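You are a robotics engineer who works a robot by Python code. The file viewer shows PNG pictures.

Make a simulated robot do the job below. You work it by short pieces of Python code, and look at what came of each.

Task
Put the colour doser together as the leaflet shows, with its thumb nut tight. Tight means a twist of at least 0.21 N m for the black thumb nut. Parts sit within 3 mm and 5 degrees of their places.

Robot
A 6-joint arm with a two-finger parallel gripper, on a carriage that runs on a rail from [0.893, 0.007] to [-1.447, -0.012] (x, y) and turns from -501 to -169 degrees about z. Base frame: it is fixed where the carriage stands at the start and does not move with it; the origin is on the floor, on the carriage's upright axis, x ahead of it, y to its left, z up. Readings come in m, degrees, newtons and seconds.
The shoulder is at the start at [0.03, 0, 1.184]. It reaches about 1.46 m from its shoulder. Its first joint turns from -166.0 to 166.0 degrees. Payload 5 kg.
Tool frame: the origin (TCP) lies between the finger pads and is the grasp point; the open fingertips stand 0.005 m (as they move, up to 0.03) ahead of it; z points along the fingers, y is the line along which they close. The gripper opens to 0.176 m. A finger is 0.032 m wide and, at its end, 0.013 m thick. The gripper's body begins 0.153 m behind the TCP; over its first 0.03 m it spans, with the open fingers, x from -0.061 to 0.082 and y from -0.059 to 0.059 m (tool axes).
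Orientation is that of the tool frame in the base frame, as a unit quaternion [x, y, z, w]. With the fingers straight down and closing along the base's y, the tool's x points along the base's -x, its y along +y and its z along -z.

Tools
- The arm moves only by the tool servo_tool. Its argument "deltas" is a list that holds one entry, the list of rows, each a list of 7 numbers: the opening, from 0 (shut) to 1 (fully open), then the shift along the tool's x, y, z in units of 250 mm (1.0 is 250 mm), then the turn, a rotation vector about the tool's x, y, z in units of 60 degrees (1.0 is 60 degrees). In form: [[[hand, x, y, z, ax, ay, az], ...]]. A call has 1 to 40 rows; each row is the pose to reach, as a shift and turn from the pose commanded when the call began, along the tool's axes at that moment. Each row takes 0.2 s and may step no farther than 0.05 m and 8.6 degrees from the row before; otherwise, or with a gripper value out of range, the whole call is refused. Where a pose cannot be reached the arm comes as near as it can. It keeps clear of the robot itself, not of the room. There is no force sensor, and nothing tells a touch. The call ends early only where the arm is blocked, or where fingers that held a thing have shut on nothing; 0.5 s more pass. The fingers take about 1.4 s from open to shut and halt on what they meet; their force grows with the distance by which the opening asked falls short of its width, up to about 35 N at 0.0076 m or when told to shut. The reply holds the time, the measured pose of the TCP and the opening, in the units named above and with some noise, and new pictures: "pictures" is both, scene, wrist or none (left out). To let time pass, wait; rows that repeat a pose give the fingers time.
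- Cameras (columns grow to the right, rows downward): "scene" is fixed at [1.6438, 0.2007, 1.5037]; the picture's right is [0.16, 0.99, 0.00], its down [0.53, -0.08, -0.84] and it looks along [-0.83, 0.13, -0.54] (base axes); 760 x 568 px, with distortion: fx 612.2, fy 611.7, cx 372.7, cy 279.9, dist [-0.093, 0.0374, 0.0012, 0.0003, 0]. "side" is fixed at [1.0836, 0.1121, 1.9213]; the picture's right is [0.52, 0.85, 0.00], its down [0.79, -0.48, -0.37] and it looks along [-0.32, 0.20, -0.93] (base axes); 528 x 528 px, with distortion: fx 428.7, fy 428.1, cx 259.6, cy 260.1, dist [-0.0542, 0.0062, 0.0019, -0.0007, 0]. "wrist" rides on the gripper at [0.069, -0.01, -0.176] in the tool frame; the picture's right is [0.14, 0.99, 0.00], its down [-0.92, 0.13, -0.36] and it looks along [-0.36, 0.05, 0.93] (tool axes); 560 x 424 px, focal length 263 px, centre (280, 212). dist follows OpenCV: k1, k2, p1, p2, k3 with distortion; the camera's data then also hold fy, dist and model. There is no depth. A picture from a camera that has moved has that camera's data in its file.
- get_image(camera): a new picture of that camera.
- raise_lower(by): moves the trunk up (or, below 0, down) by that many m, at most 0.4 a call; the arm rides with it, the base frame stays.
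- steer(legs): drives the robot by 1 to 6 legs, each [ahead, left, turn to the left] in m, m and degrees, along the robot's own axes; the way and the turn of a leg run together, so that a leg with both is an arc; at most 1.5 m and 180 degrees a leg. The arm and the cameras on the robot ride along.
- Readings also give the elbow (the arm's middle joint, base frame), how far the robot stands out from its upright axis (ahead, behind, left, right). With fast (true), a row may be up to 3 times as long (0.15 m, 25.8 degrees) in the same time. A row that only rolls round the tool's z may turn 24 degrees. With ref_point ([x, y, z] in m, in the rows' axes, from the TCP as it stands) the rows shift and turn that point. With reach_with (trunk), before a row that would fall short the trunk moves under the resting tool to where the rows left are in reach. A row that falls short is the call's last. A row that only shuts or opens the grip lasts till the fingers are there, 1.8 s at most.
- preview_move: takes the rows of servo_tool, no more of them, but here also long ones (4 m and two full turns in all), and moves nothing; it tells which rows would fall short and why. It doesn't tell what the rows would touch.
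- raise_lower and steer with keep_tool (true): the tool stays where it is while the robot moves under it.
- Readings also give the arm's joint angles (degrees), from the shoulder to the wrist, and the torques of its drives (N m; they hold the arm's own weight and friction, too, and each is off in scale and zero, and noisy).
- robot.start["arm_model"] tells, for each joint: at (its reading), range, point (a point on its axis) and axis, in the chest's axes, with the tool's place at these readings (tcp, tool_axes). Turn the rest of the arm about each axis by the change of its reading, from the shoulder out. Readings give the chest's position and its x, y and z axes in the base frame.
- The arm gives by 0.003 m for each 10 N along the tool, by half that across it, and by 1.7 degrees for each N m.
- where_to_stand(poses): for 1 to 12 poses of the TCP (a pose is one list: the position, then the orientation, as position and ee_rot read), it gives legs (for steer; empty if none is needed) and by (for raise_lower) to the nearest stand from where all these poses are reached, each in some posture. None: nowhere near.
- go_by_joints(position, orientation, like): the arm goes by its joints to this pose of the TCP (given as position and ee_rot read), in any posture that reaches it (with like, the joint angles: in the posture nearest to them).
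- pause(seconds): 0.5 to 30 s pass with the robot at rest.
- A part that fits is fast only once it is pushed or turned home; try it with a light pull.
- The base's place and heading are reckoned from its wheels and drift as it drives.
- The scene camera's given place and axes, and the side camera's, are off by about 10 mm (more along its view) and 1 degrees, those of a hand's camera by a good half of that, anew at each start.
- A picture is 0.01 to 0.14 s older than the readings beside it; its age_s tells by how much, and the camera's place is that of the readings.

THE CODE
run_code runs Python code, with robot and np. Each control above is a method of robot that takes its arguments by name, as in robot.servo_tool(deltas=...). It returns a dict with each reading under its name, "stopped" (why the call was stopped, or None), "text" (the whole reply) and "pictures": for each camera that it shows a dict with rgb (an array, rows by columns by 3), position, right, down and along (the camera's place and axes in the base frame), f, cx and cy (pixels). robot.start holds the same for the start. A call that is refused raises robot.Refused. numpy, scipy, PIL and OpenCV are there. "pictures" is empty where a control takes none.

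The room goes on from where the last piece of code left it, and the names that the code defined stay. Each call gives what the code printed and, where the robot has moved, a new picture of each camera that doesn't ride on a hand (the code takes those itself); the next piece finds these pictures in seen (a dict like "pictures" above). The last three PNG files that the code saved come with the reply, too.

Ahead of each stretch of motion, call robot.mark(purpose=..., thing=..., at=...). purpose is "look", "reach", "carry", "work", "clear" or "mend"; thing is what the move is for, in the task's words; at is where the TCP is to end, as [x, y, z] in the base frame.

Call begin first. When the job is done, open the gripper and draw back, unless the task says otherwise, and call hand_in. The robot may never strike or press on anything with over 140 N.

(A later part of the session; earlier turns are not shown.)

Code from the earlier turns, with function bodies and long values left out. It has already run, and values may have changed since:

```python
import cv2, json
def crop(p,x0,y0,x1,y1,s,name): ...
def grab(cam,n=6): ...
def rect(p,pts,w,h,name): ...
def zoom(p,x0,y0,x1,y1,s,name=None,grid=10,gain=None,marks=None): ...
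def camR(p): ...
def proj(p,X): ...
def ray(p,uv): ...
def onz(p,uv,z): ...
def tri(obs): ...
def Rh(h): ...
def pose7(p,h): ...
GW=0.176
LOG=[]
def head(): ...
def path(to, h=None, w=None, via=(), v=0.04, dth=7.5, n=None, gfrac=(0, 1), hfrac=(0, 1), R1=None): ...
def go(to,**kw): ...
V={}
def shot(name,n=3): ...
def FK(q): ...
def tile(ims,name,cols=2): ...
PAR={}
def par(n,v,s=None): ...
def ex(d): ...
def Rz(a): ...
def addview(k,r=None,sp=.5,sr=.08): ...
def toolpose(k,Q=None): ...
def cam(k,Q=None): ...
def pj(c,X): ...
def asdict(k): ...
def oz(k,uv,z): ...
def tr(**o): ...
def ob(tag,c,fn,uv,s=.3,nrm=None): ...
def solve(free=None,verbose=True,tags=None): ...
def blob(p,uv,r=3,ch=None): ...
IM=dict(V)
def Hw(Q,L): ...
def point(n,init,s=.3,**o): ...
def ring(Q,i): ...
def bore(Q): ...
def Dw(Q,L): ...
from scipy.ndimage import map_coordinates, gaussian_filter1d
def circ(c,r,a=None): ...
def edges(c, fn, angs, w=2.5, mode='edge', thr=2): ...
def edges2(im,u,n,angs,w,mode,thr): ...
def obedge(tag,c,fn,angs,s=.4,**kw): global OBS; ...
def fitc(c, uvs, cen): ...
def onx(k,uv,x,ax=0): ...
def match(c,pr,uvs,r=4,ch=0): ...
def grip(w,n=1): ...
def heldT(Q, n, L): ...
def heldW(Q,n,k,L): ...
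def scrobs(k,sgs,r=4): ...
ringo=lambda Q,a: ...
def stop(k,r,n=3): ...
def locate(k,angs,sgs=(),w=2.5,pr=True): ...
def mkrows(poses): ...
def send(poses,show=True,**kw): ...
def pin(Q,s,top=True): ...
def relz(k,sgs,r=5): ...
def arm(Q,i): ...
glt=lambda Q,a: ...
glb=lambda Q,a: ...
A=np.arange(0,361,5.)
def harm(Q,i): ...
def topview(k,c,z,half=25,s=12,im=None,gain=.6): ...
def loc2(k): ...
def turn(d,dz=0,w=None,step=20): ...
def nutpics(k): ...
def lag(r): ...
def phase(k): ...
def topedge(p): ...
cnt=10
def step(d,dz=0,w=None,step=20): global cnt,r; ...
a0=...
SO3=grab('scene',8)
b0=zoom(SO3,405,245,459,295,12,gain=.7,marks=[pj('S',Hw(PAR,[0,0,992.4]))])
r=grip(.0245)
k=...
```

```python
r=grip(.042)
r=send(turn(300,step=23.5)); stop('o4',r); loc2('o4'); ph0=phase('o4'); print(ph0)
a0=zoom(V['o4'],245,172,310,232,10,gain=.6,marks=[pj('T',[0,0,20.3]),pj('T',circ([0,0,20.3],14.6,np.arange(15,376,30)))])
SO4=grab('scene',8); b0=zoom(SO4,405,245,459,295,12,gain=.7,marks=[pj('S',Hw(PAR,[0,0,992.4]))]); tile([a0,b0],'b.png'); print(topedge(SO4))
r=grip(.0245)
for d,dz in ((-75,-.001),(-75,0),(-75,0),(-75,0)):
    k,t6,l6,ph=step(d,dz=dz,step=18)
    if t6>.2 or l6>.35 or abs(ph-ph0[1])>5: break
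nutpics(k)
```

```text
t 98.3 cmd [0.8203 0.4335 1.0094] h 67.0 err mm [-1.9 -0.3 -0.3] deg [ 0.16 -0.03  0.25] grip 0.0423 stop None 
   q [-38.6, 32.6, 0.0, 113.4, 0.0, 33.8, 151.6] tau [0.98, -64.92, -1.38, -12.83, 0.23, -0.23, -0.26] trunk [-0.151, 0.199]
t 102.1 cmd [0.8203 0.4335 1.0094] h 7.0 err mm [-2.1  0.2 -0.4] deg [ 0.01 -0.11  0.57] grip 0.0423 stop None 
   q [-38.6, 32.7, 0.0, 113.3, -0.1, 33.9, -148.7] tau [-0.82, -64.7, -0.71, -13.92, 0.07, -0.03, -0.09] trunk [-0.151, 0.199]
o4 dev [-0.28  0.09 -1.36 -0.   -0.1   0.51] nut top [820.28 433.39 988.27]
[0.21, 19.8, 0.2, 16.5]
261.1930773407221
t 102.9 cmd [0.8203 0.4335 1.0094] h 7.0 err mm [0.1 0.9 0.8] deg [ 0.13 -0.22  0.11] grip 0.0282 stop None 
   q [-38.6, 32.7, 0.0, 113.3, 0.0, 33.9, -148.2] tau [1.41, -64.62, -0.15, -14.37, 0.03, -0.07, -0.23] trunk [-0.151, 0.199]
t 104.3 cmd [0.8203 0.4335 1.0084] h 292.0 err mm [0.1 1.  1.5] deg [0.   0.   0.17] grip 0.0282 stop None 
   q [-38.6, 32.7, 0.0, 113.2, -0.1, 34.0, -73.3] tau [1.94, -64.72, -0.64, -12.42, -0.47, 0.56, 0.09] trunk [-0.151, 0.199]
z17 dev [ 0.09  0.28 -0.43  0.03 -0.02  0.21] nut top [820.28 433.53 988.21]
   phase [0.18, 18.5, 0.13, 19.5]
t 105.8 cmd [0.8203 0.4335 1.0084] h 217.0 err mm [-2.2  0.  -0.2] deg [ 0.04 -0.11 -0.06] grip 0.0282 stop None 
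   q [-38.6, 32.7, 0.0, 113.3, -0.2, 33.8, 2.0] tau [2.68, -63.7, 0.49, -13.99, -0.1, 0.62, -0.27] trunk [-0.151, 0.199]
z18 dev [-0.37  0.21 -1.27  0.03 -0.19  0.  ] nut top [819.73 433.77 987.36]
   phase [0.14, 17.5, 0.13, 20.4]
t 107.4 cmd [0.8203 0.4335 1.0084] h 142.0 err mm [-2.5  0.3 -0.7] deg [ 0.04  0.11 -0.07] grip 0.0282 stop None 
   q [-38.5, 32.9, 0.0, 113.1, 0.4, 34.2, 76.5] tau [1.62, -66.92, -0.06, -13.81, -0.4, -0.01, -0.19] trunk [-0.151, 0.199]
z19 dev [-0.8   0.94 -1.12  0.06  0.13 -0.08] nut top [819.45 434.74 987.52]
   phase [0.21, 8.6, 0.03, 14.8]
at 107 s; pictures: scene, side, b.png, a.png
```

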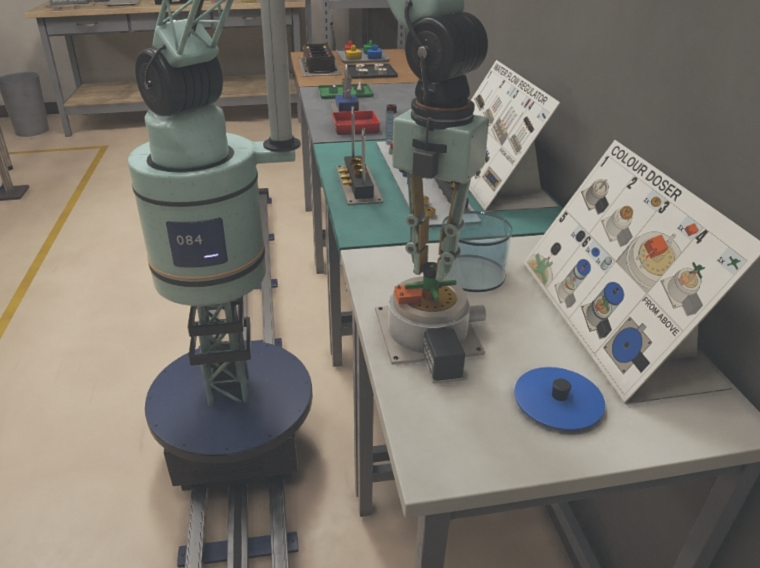

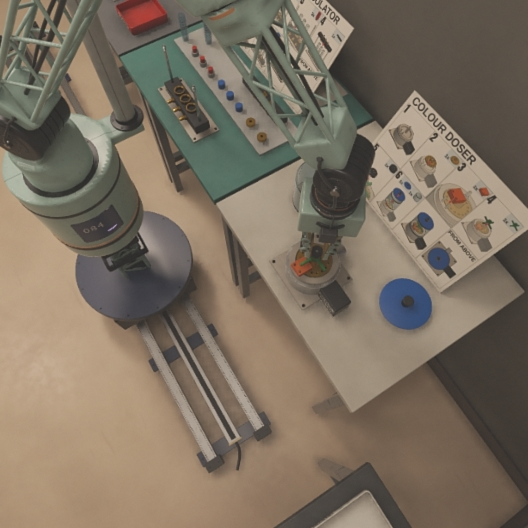

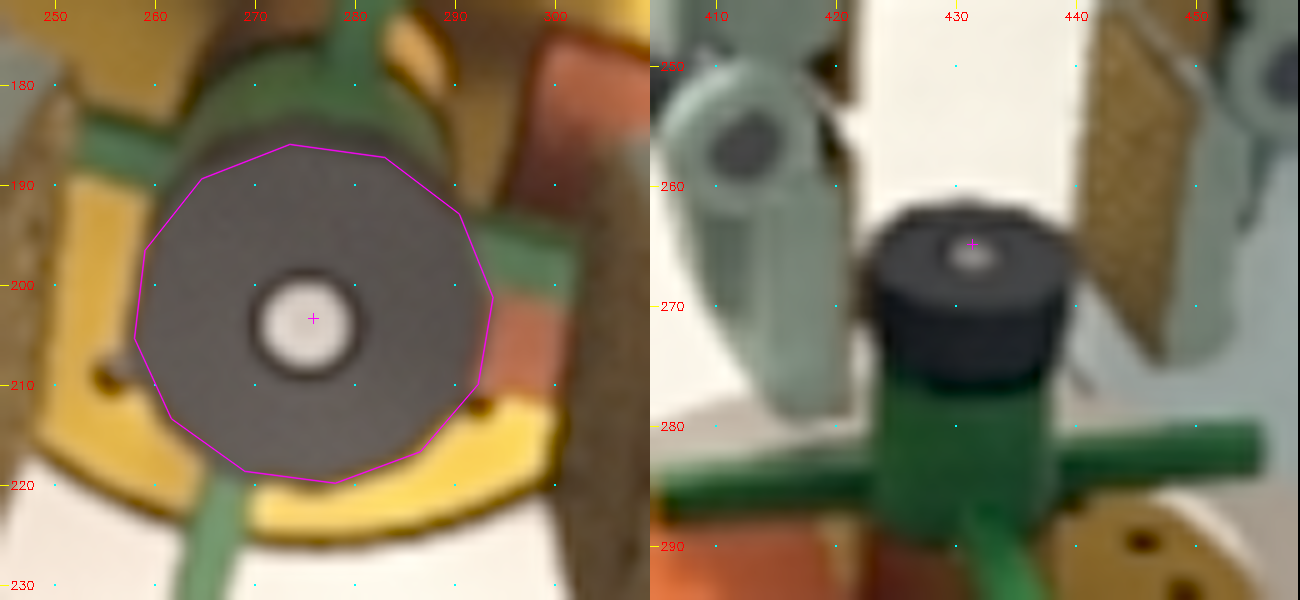

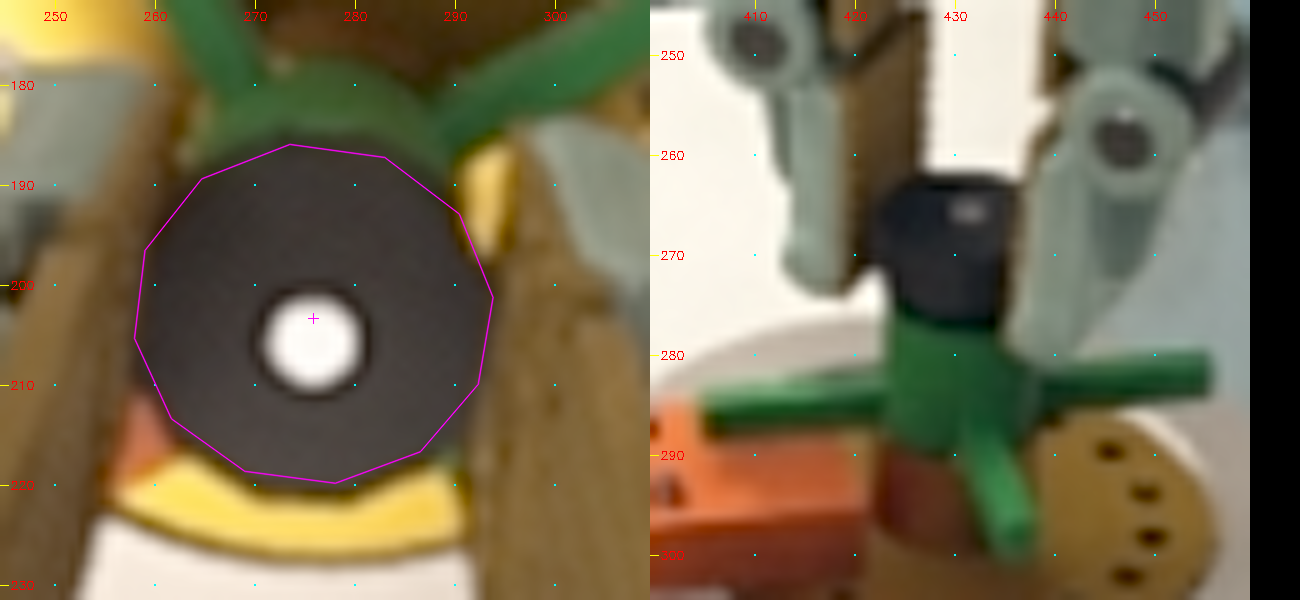

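```python
free=[l[1]['joint torques'][6] for l in LOG if l[0]['g']*GW>.035]; print('free torque',np.mean(free),np.std(free))
r=grip(.016)
k,t6,l6,ph=step(-6,step=1)
nutpics(k)
```

```text
free torque -0.07904761904761906 0.15611060675671629
t 108.5 cmd [0.8203 0.4335 1.0084] h 142.0 err mm [-2.5  0.3 -0.7] deg [ 0.07  0.22 -0.17] grip 0.0282 stop None 
   q [-38.5, 32.9, 0.0, 113.0, 0.4, 34.3, 76.6] tau [-1.14, -68.18, -0.43, -15.75, -0.05, -0.44, 0.04] trunk [-0.151, 0.199]
t 110.1 cmd [0.8203 0.4335 1.0084] h 136.0 err mm [-0.8  1.9 -0.3] deg [0.04 0.11 0.93] grip 0.0275 stop None 
   q [-38.5, 32.9, 0.0, 113.0, 0.1, 34.2, 81.8] tau [0.32, -68.88, 0.48, -14.76, 1.13, -0.34, 0.11] trunk [-0.151, 0.199]
z20 dev [-0.3   0.67 -1.82 -0.06  0.13  0.92] nut top [819.97 434.43 986.81]
   phase [0.18, 7.0, 0.4, 8.1]
at 110 s; pictures: scene, side, a.png
```

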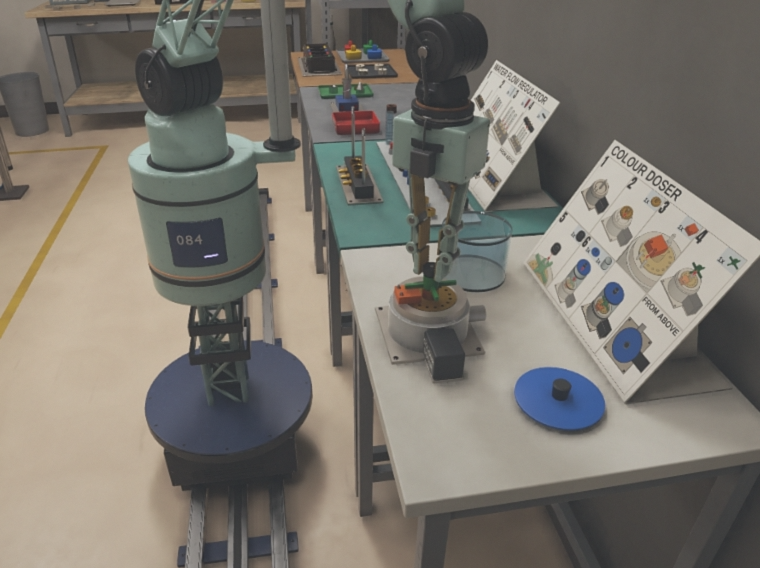

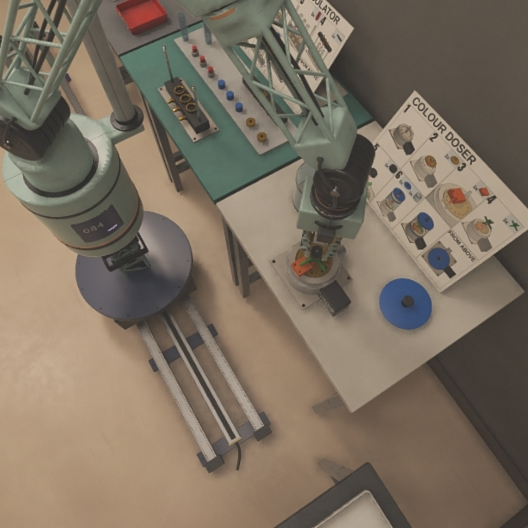

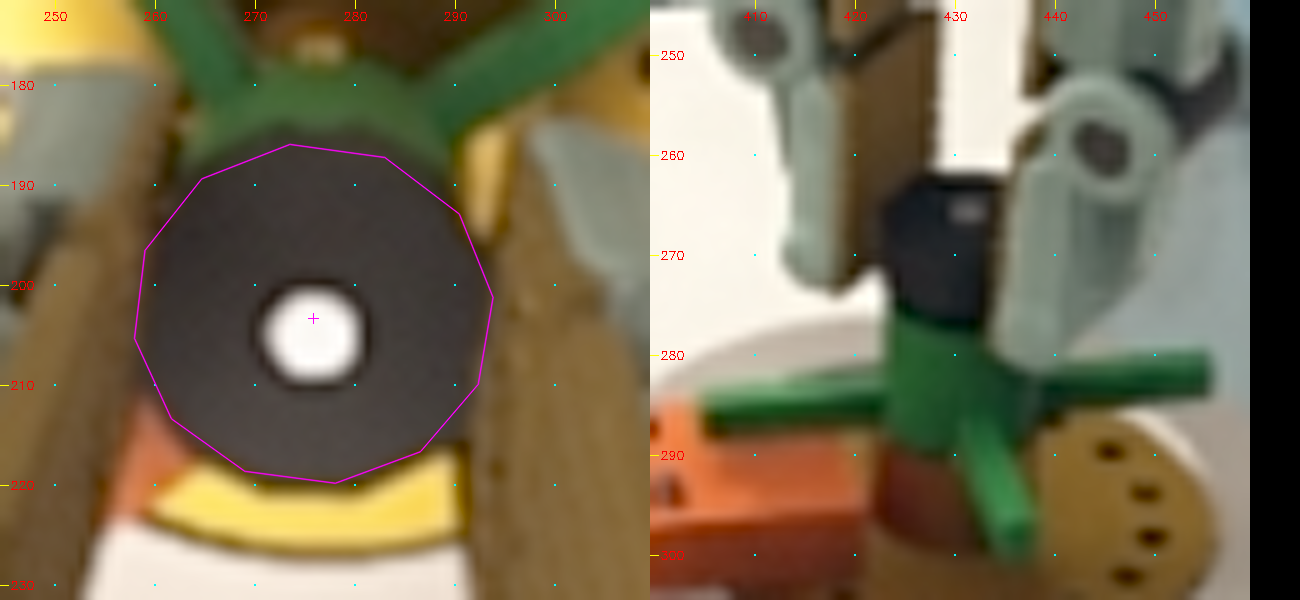

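```python
k,t6,l6,ph=step(-12,step=1.5)
nutpics(k)
```

```text
t 112.5 cmd [0.8203 0.4335 1.0084] h 124.0 err mm [-0.8  1.8 -0.3] deg [-0.05  0.15  0.97] grip 0.0275 stop None 
   q [-38.5, 32.9, 0.0, 113.0, 0.1, 34.2, 93.5] tau [0.81, -71.96, -0.24, -15.61, 1.07, -0.39, 0.54] trunk [-0.151, 0.199]
z21 dev [-0.17  0.71 -2.2  -0.11  0.18  1.11] nut top [820.14 434.44 986.43]
   phase [0.15, 7.2, 0.17, 6.8]
at 113 s; pictures: scene, side, a.png
```

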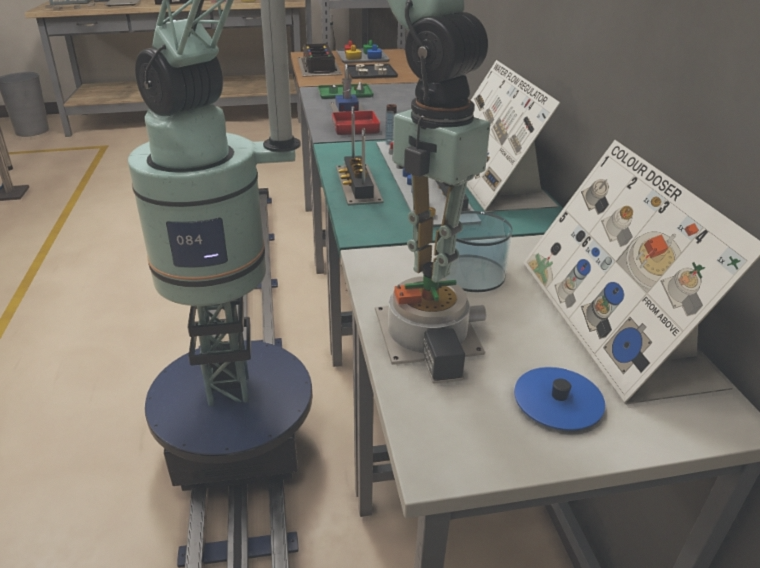

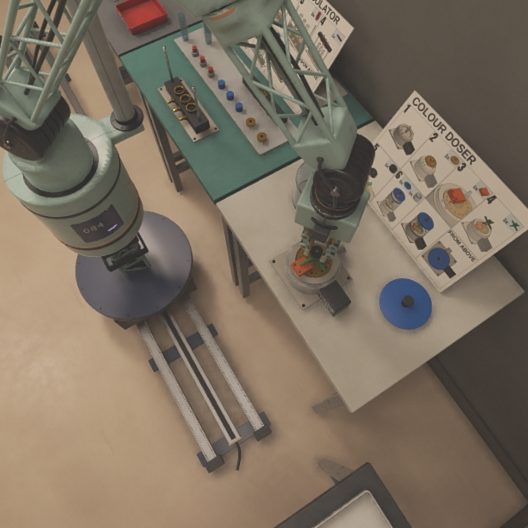

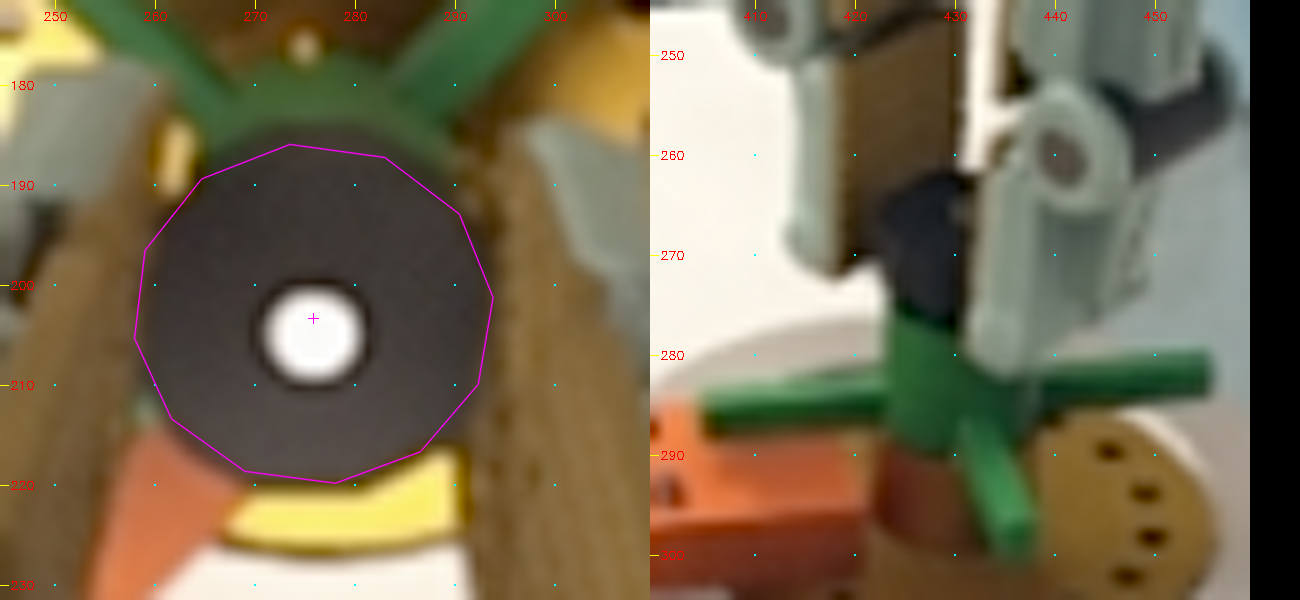

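```python
def green(im): return (im[...,1]-im[...,0])/(im.sum(-1)+30)
def armyaw(k,im=None,arms=range(4),z=955.5,rs=np.arange(26,41,2.),c=None):
    c=PAR['H'] if c is None else c
    g=green((im or IM[k])['f32']); out={}
    for i in arms:
        res=[]
        for rr in rs:
            a=np.arange(-25,25,.25); uv=pj(k,circ([c[0],c[1],z],rr,a+90*i+PAR['H'][2])); pr=map_coordinates(g,[uv[:,1],uv[:,0]],order=1)
            if pr.max()<.05: continue
            j=pr.argmax(); lo=j; hi=j; tl=(pr[j]+pr[max(j-50,0)])/2; th=(pr[j]+pr[min(j+50,len(a)-1)])/2
            while lo>0 and pr[lo]>tl: lo-=1
            while hi<len(a)-1 and pr[hi]>th: hi+=1
            res.append(((a[lo]+a[hi])/2,np.radians(a[hi]-a[lo])*rr))
        if len(res)>4: out[i]=np.median(res,0).round(1).tolist()
    return out
for k in ['t','x','z1','z3','z8','o3','o4','z17','z18','z19','z20','z21']: print(k,armyaw(k))
S21=grab('scene',8); print('S',armyaw('S',SO4,[0,1,3]),armyaw('S',S21,[0,1,3]))
def tv(k,z,im=None):
    o=topview(k,PAR['H'],z,65,4,im,.7)
    for i in range(4):
        a=np.radians(90*i+.4); cv2.line(o,(260,260),(int(260+250*np.cos(a)),int(260-250*np.sin(a))),(255,0,255),1)
    return o
tile([tv('t',955.5),tv('z18',955.5),tv('z21',955.5),tv('t',931.5),tv('z18',931.5),tv('z21',931.5)],'a.png',3)
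```

```text
t {1: [0.7, 5.9], 3: [-1.2, 5.9]}
x {0: [0.8, 5.6], 1: [0.7, 6.4]}
z1 {0: [0.9, 5.6], 1: [0.2, 6.4], 2: [-0.4, 5.4]}
z3 {0: [0.8, 5.1], 1: [0.4, 6.2]}
z8 {0: [0.4, 6.2], 1: [-0.9, 5.8], 2: [-0.8, 5.3]}
o3 {0: [0.6, 5.8], 2: [-1.0, 5.2]}
o4 {0: [0.8, 5.9], 2: [-0.9, 5.2]}
z17 {0: [-0.4, 7.2], 1: [1.0, 5.8], 3: [-1.1, 6.1]}
z18 {2: [-0.5, 6.7], 3: [-1.5, 6.6]}
z19 {1: [0.8, 6.5], 2: [-1.4, 5.8]}
z20 {1: [1.1, 7.1], 2: [-1.9, 5.5]}
z21 {1: [0.6, 7.5], 2: [-2.1, 4.9]}
S {0: [-0.2, 8.6], 1: [0.8, 9.6], 3: [-1.8, 9.2]} {0: [-0.5, 8.9], 1: [1.0, 9.4], 3: [-2.0, 9.1]}
at 113 s; pictures: a.png
```

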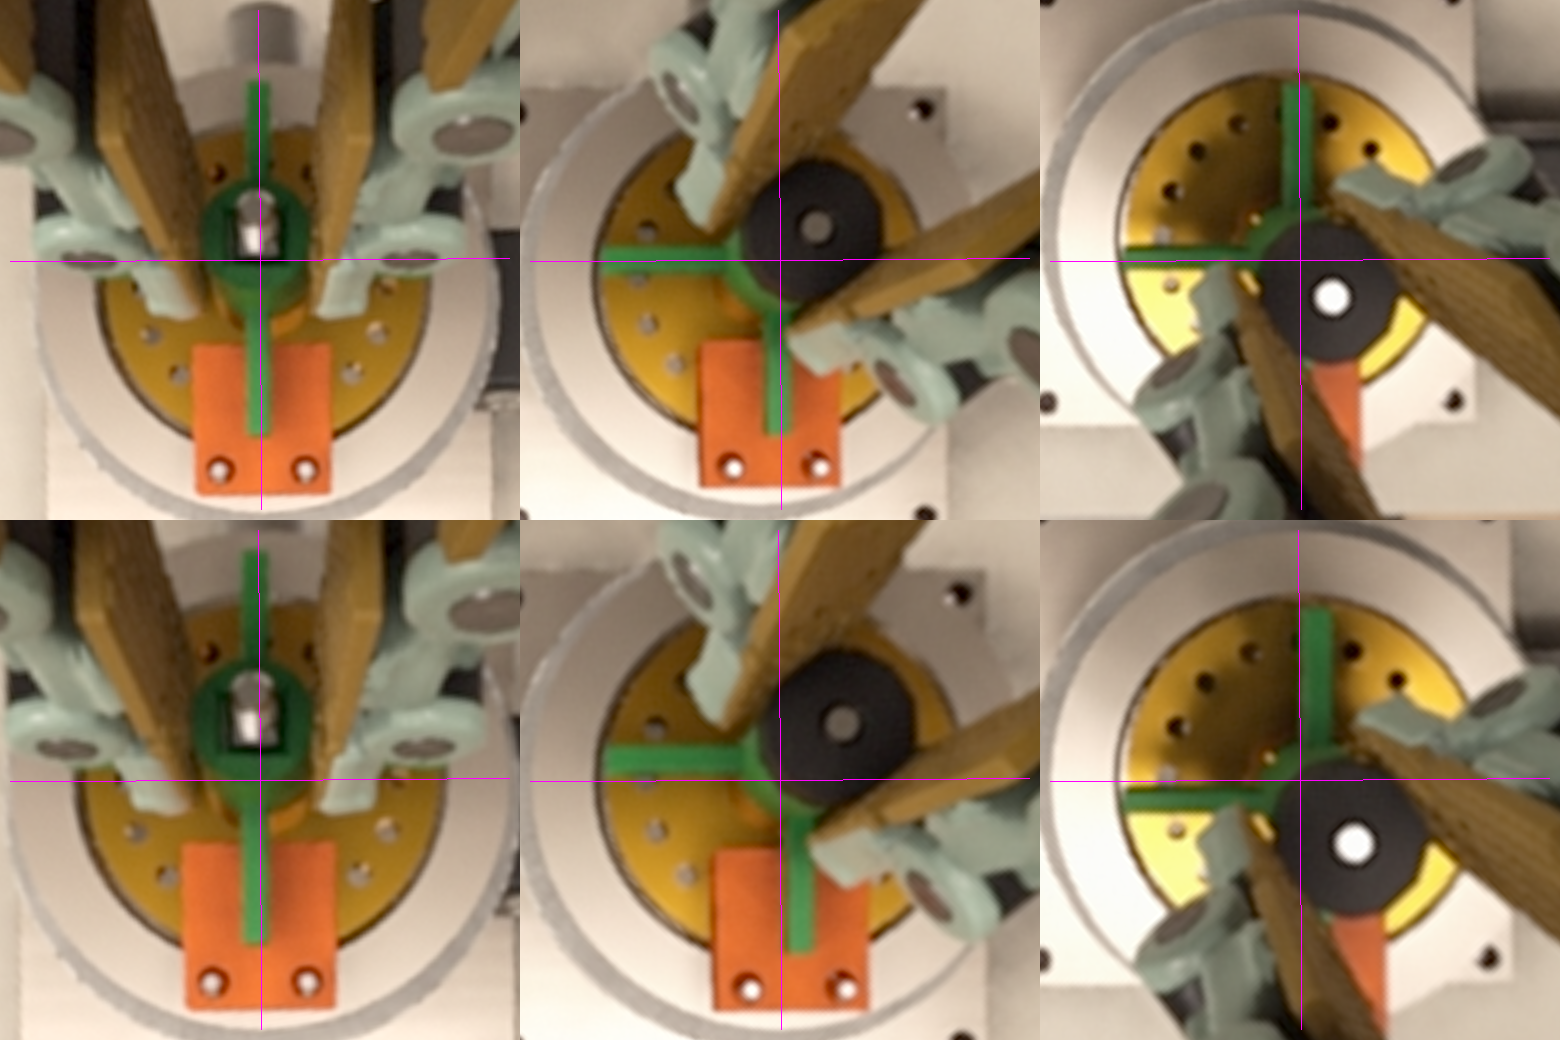

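```python
k,t6,l6,ph=step(-12,dz=0,step=1.5)
print(armyaw(k)); nutpics(k)
```

```text
t 114.4 cmd [0.8203 0.4335 1.0084] h 112.0 err mm [-0.8  1.8 -0.3] deg [-0.13  0.22  1.67] grip 0.028 stop None 
   q [-38.5, 32.9, 0.0, 113.0, 0.1, 34.3, 104.8] tau [-0.1, -70.59, 0.65, -16.52, 1.09, -0.26, 0.52] trunk [-0.151, 0.199]
z22 dev [-0.24  0.66 -1.95 -0.09  0.17  1.84] nut top [820.13 434.38 986.68]
   phase [0.11, 4.4, 0.19, 6.9]
{1: [0.8, 7.4], 2: [-1.9, 4.8], 3: [-0.2, 5.2]}
at 114 s; pictures: scene, side, a.png
```

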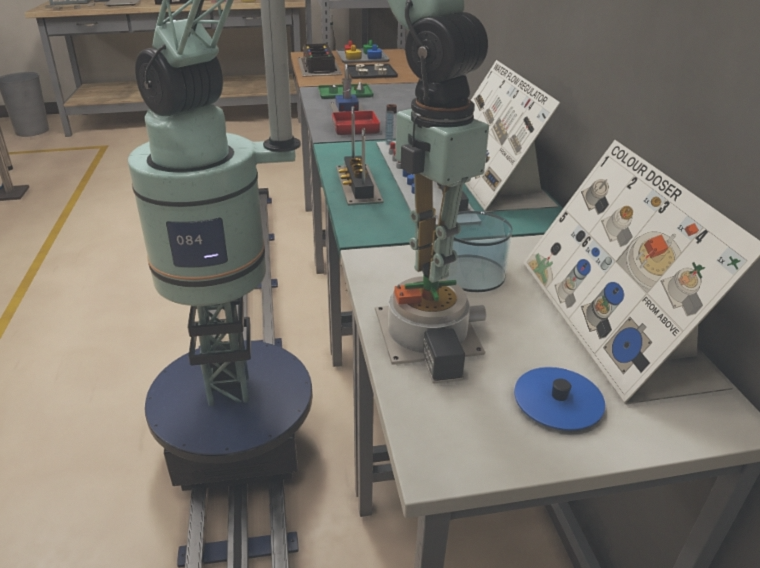

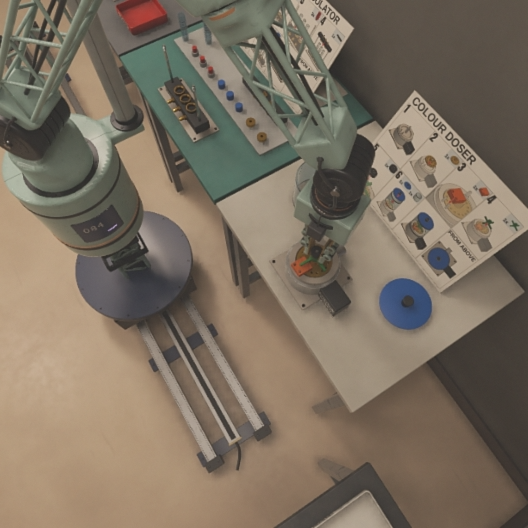

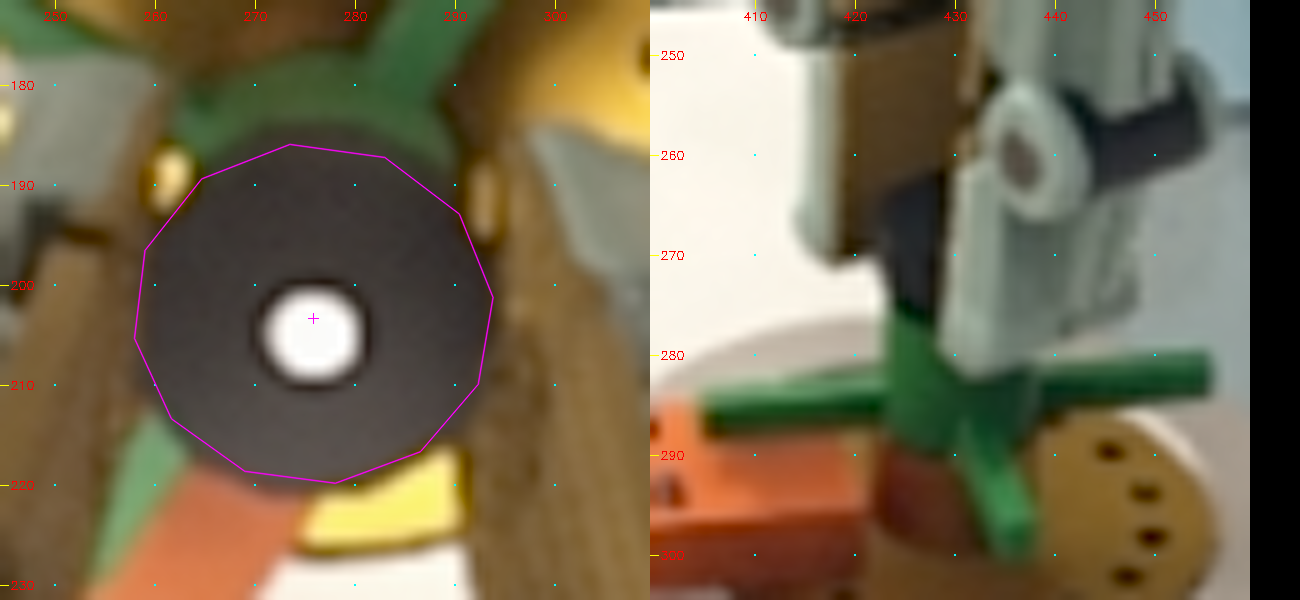

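```python
par('gl',[648.5,568.5,66.5,859,960])
for it,w in enumerate((3,2,1.5)):
    obedge('glt','c',glt,np.r_[-170:60:8],w=w,mode='dark',thr=1,s=.6); obedge('glb','c',glb,np.r_[-160:-70:8,0:120:8],w=w,mode='dark',thr=1,s=.6)
    obedge('glt','b',glt,np.r_[-130:140:8],w=w,mode='dark',thr=1,s=.6); obedge('glb','b',glb,np.r_[-130:-40:8,40:150:8],w=w,mode='dark',thr=1,s=.6)
    obedge('glt','S',glt,np.r_[-90:60:8],w=2,mode='dark',thr=1,s=.5); obedge('glb','S',glb,np.r_[-20:70:8,110:250:8],w=2,mode='dark',thr=1,s=.5)
    obedge('glt','D',glt,np.r_[0:360:12],w=1.5,mode='dark',thr=1,s=.5); obedge('glb','D',glb,np.r_[0:360:12],w=1.5,mode='dark',thr=1,s=.5)
    solve(free=['gl'],tags=lambda o:o[0] in('glt','glb'),verbose=it==2)
zoom(V['c'],335,100,560,300,5,'a.png',gain=1,marks=[pj('c',glt(PAR,A)),pj('c',glb(PAR,A))])
zoom(V['o'],335,100,560,330,4,'b.png',gain=1,marks=[pj('o',glt(PAR,A)),pj('o',glb(PAR,A))])
zoom(V['c'],195,230,335,390,7,'c.png',gain=1,marks=[pj('c',ringo(PAR,A)),pj('c',circ([*PAR['H'][:2],920.5],62.2,A[24:50]))])
```

```text
cost 36.8 n 214
  gl [649.3  567.94  67.15 861.58 962.84] +- [0.09 0.12 0.07 0.21 0.18]
  big: []
at 114 s; pictures: a.png, b.png, c.png
```

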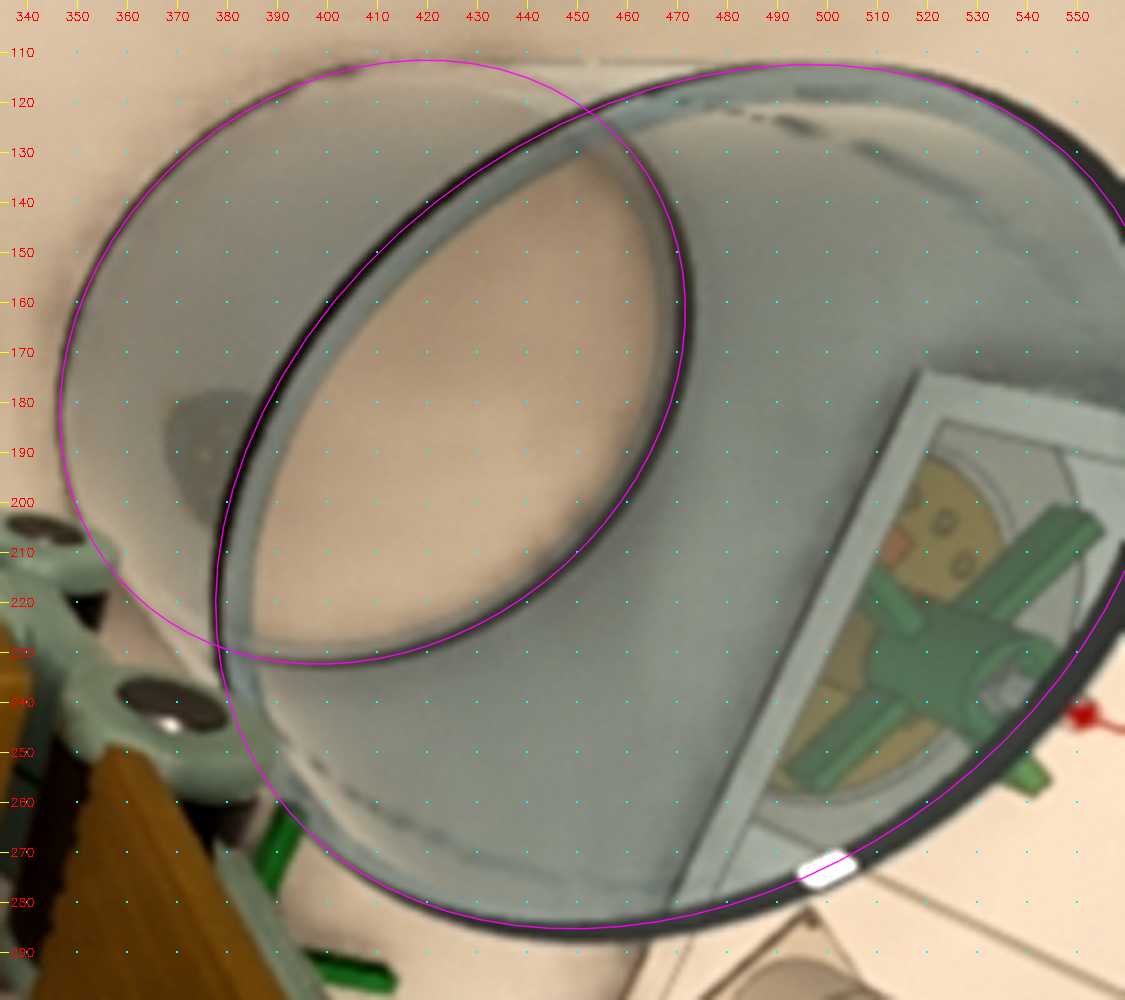

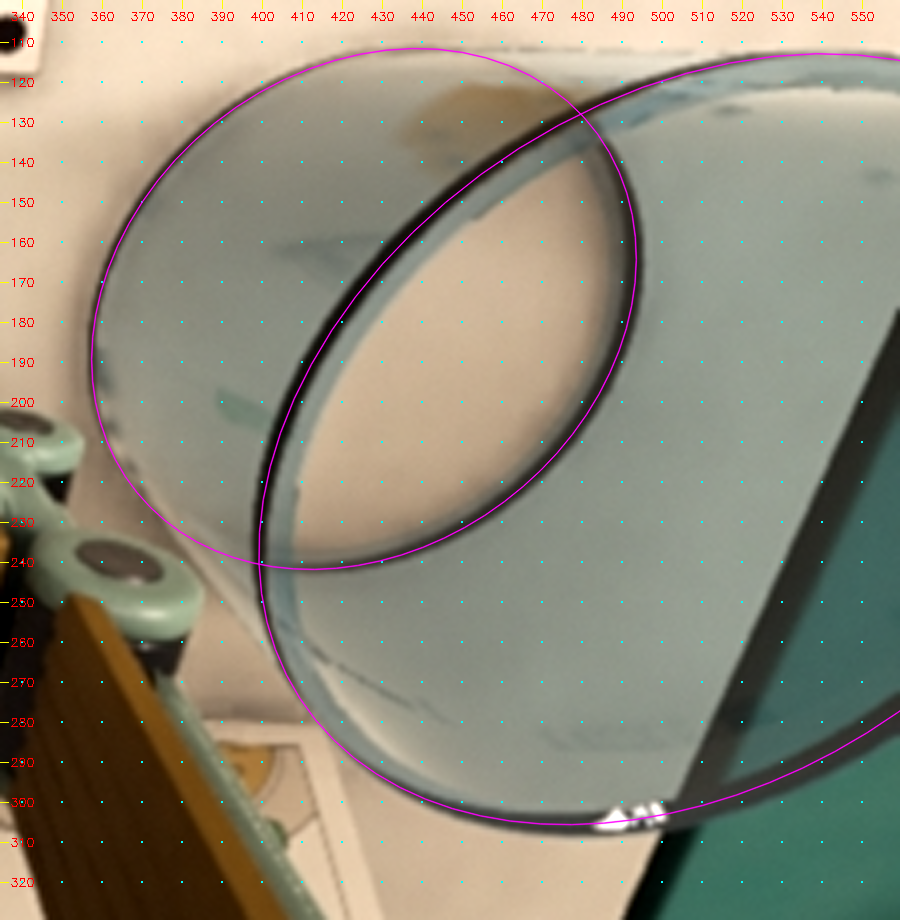

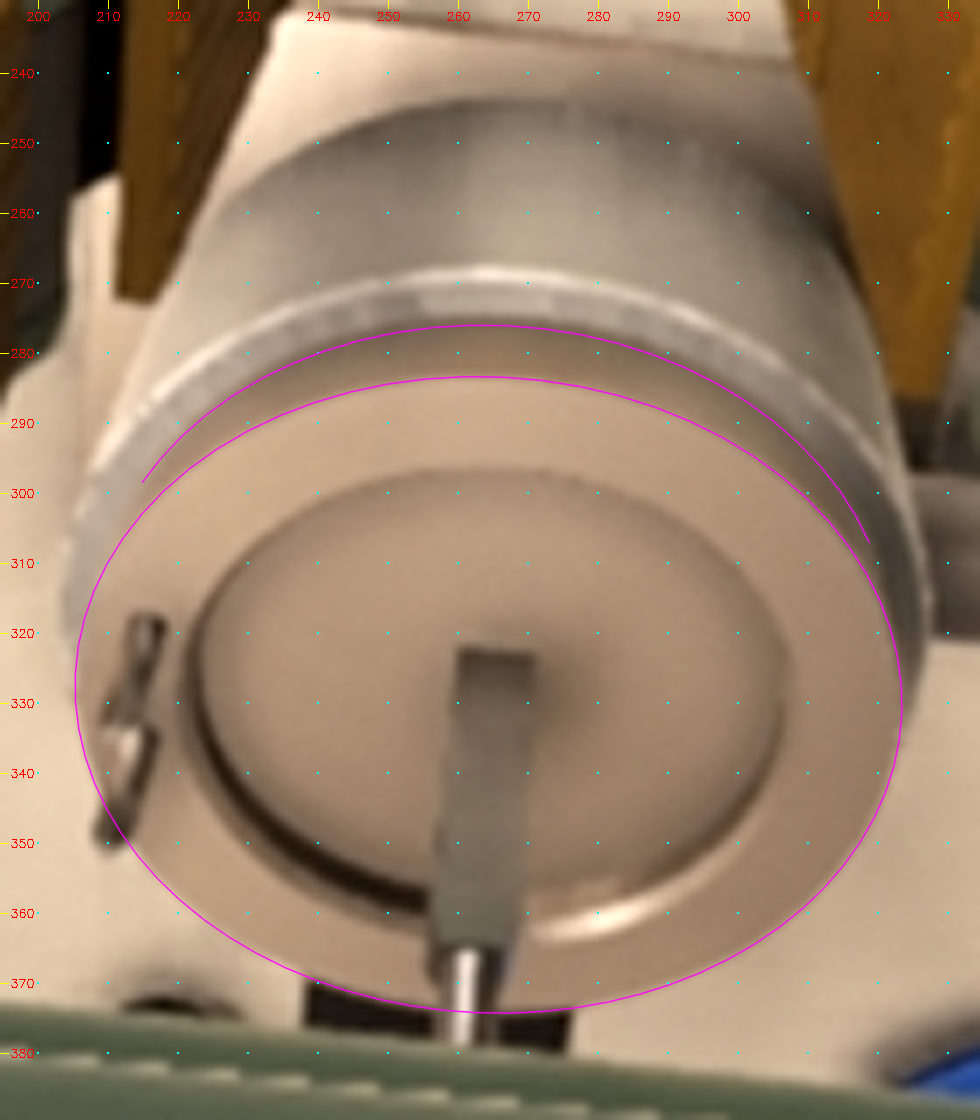

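```python
robot.mark(purpose="clear",thing="black thumb nut",at=[.8203,.4335,1.04])
r=grip(.048)
G=PAR['gl']
robot.mark(purpose="reach",thing="clear hopper tube",at=[G[0]/1000,G[1]/1000,0.947])
P=path([G[0]/1000,G[1]/1000,1.0],w=.168,via=[[.8203,.4335,1.085],[.76,.48,1.07],[.65,.568,1.085]],gfrac=(.1,.8),v=.035)
print([np.round(p[0]*1000).tolist() for p in P])
r=send(P); stop('A',r)
zoom(V['A'],120,70,440,310,4,'a.png',gain=1,grid=20,marks=[pj('A',glt(PAR,A)),pj('A',glb(PAR,A))])
SA=grab('scene',8);zoom(SA,380,235,480,335,9,'b.png',gain=1); print(armyaw('S',SA,[0,1,3]),topedge(SA))
```

```text
t 116.1 cmd [0.8203 0.4335 1.0084] h 112.0 err mm [-1.4  0.3  0.2] deg [-0.03  0.16  0.33] grip 0.048 stop None 
   q [-38.5, 32.9, 0.0, 113.0, 0.1, 34.4, 106.4] tau [0.88, -64.99, -0.55, -14.39, 0.03, -0.16, 0.06] trunk [-0.151, 0.199]
[[819.0, 434.0, 1025.0], [812.0, 440.0, 1044.0], [795.0, 453.0, 1060.0], [772.0, 471.0, 1067.0], [748.0, 491.0, 1069.0], [722.0, 511.0, 1067.0], [698.0, 530.0, 1062.0], [676.0, 547.0, 1051.0], [659.0, 560.0, 1035.0], [651.0, 567.0, 1016.0], [649.0, 568.0, 1000.0]]
t 118.8 cmd [0.6493 0.5679 1.    ] h 112.0 err mm [-2.3  0.7  0.5] deg [-0.03 -0.25  0.02] grip 0.1676 stop None 
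   q [-56.9, 32.5, 0.0, 115.4, -0.3, 32.1, 125.3] tau [-0.15, -61.93, -0.11, -12.28, 0.25, -0.36, -0.22] trunk [-0.151, 0.199]
{0: [-0.4, 9.1], 1: [0.7, 9.1], 3: [-1.9, 9.0]} 261.45145919919014
at 119 s; pictures: scene, side, a.png, b.png
```

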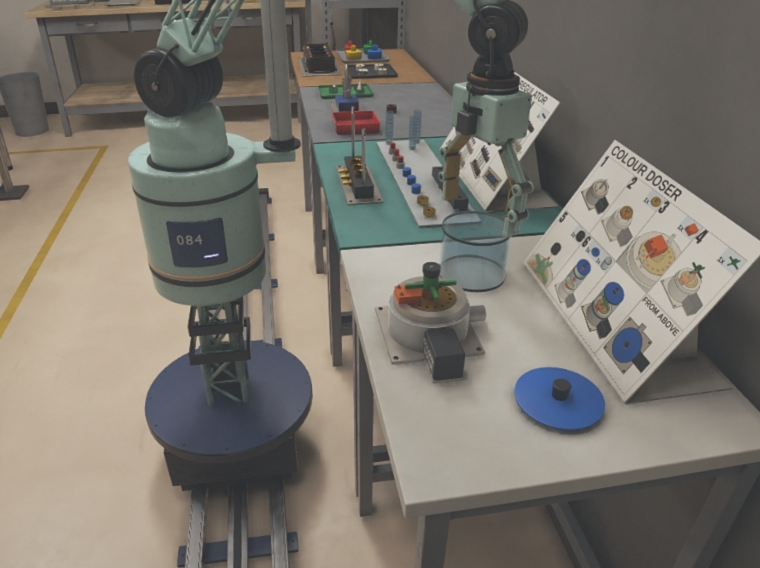

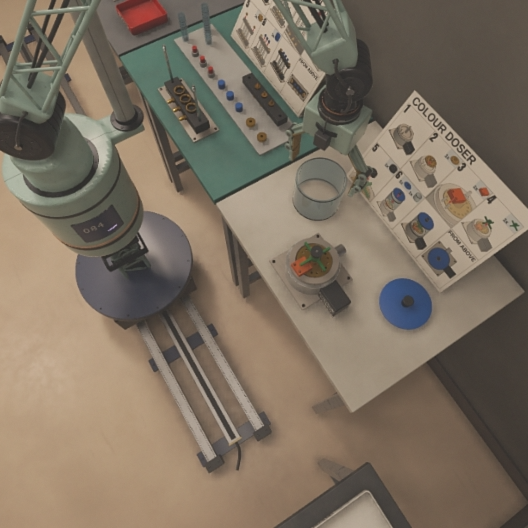

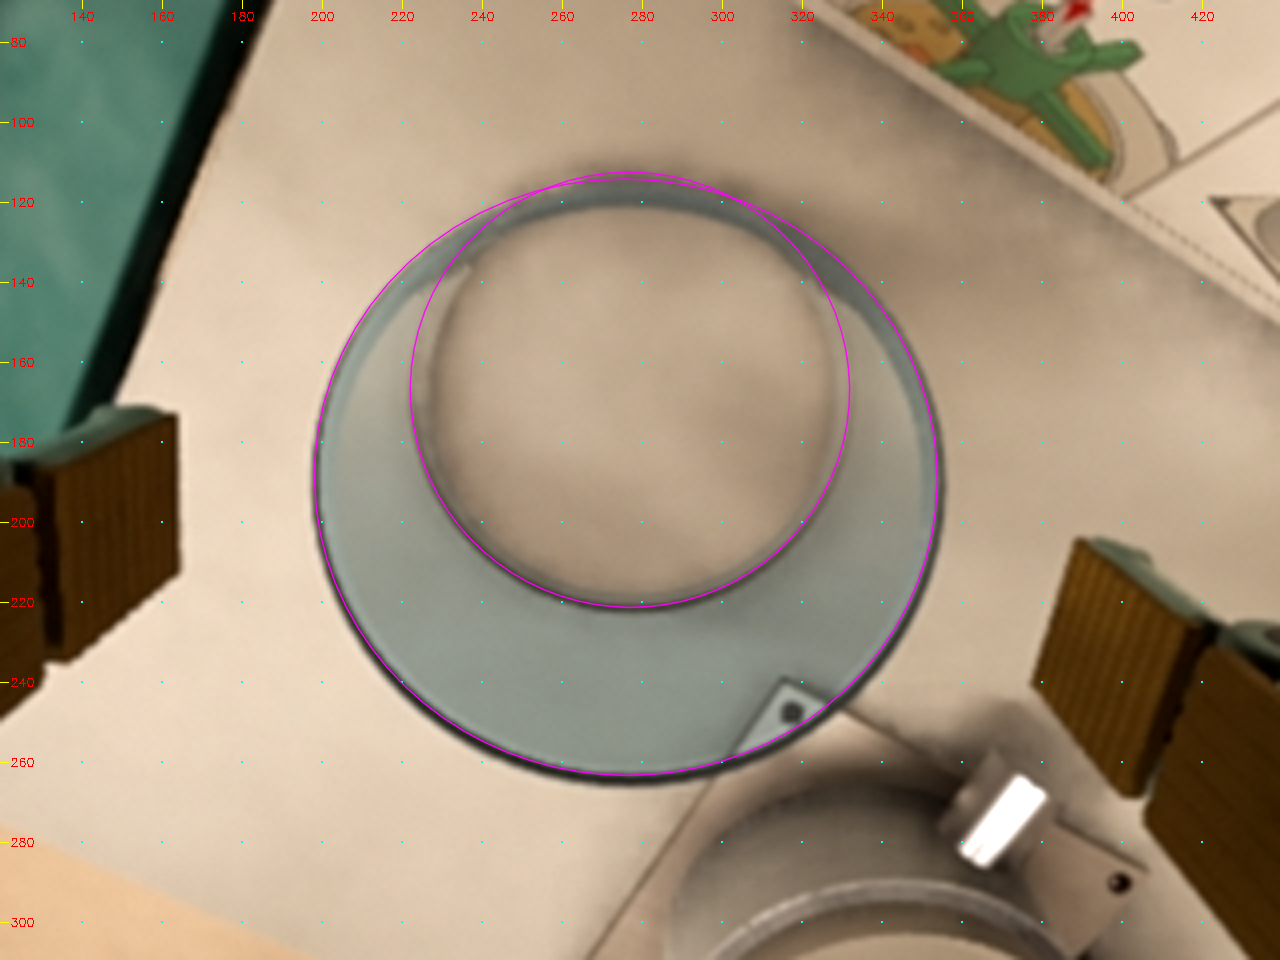

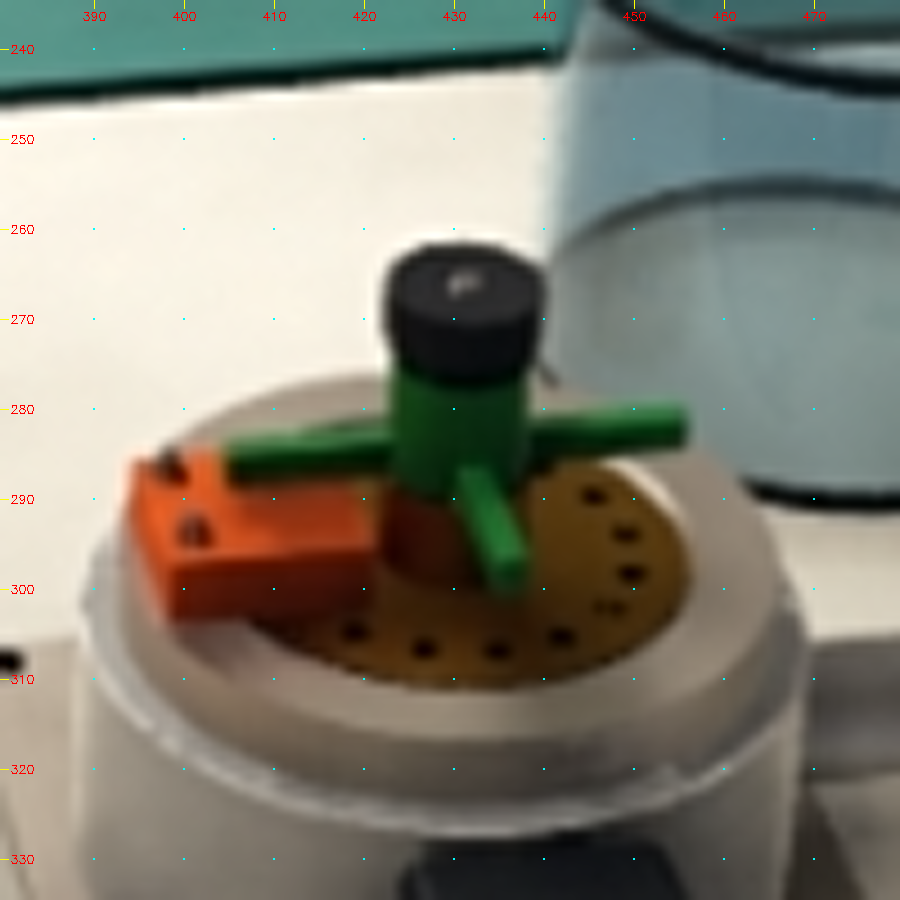

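```python
r=go([G[0]/1000+.0003,G[1]/1000-.0003,.947],w=.154,v=.02)
r=grip(.126); stop('B',r)
zoom(V['B'],120,70,440,330,4,'a.png',gain=1,grid=20,marks=[pj('B',glt(PAR,A)),pj('B',glb(PAR,A))])
SB2=grab('scene',6); zoom(SB2,420,170,540,300,8,'b.png',gain=1,marks=[pj('S',glt(PAR,A)),pj('S',glb(PAR,A))])
```

```text
t 120.2 cmd [0.6496 0.5676 0.947 ] h 112.0 err mm [-0.6 -1.4 -0.4] deg [-0.16 -0.03  0.17] grip 0.1544 stop None 
   q [-56.8, 36.5, 0.0, 116.6, -0.1, 27.1, 125.1] tau [0.68, -65.56, 0.02, -11.69, 0.56, -0.24, -0.11] trunk [-0.151, 0.199]
t 121.4 cmd [0.6496 0.5676 0.947 ] h 112.0 err mm [-0.5 -1.3 -0.5] deg [-0.25  0.03  0.02] grip 0.1337 stop None 
   q [-56.8, 36.5, 0.0, 116.6, -0.2, 27.1, 125.2] tau [0.67, -64.88, -1.01, -12.79, 0.77, -0.33, -0.97] trunk [-0.151, 0.199]
at 121 s; pictures: scene, side, a.png, b.png
```

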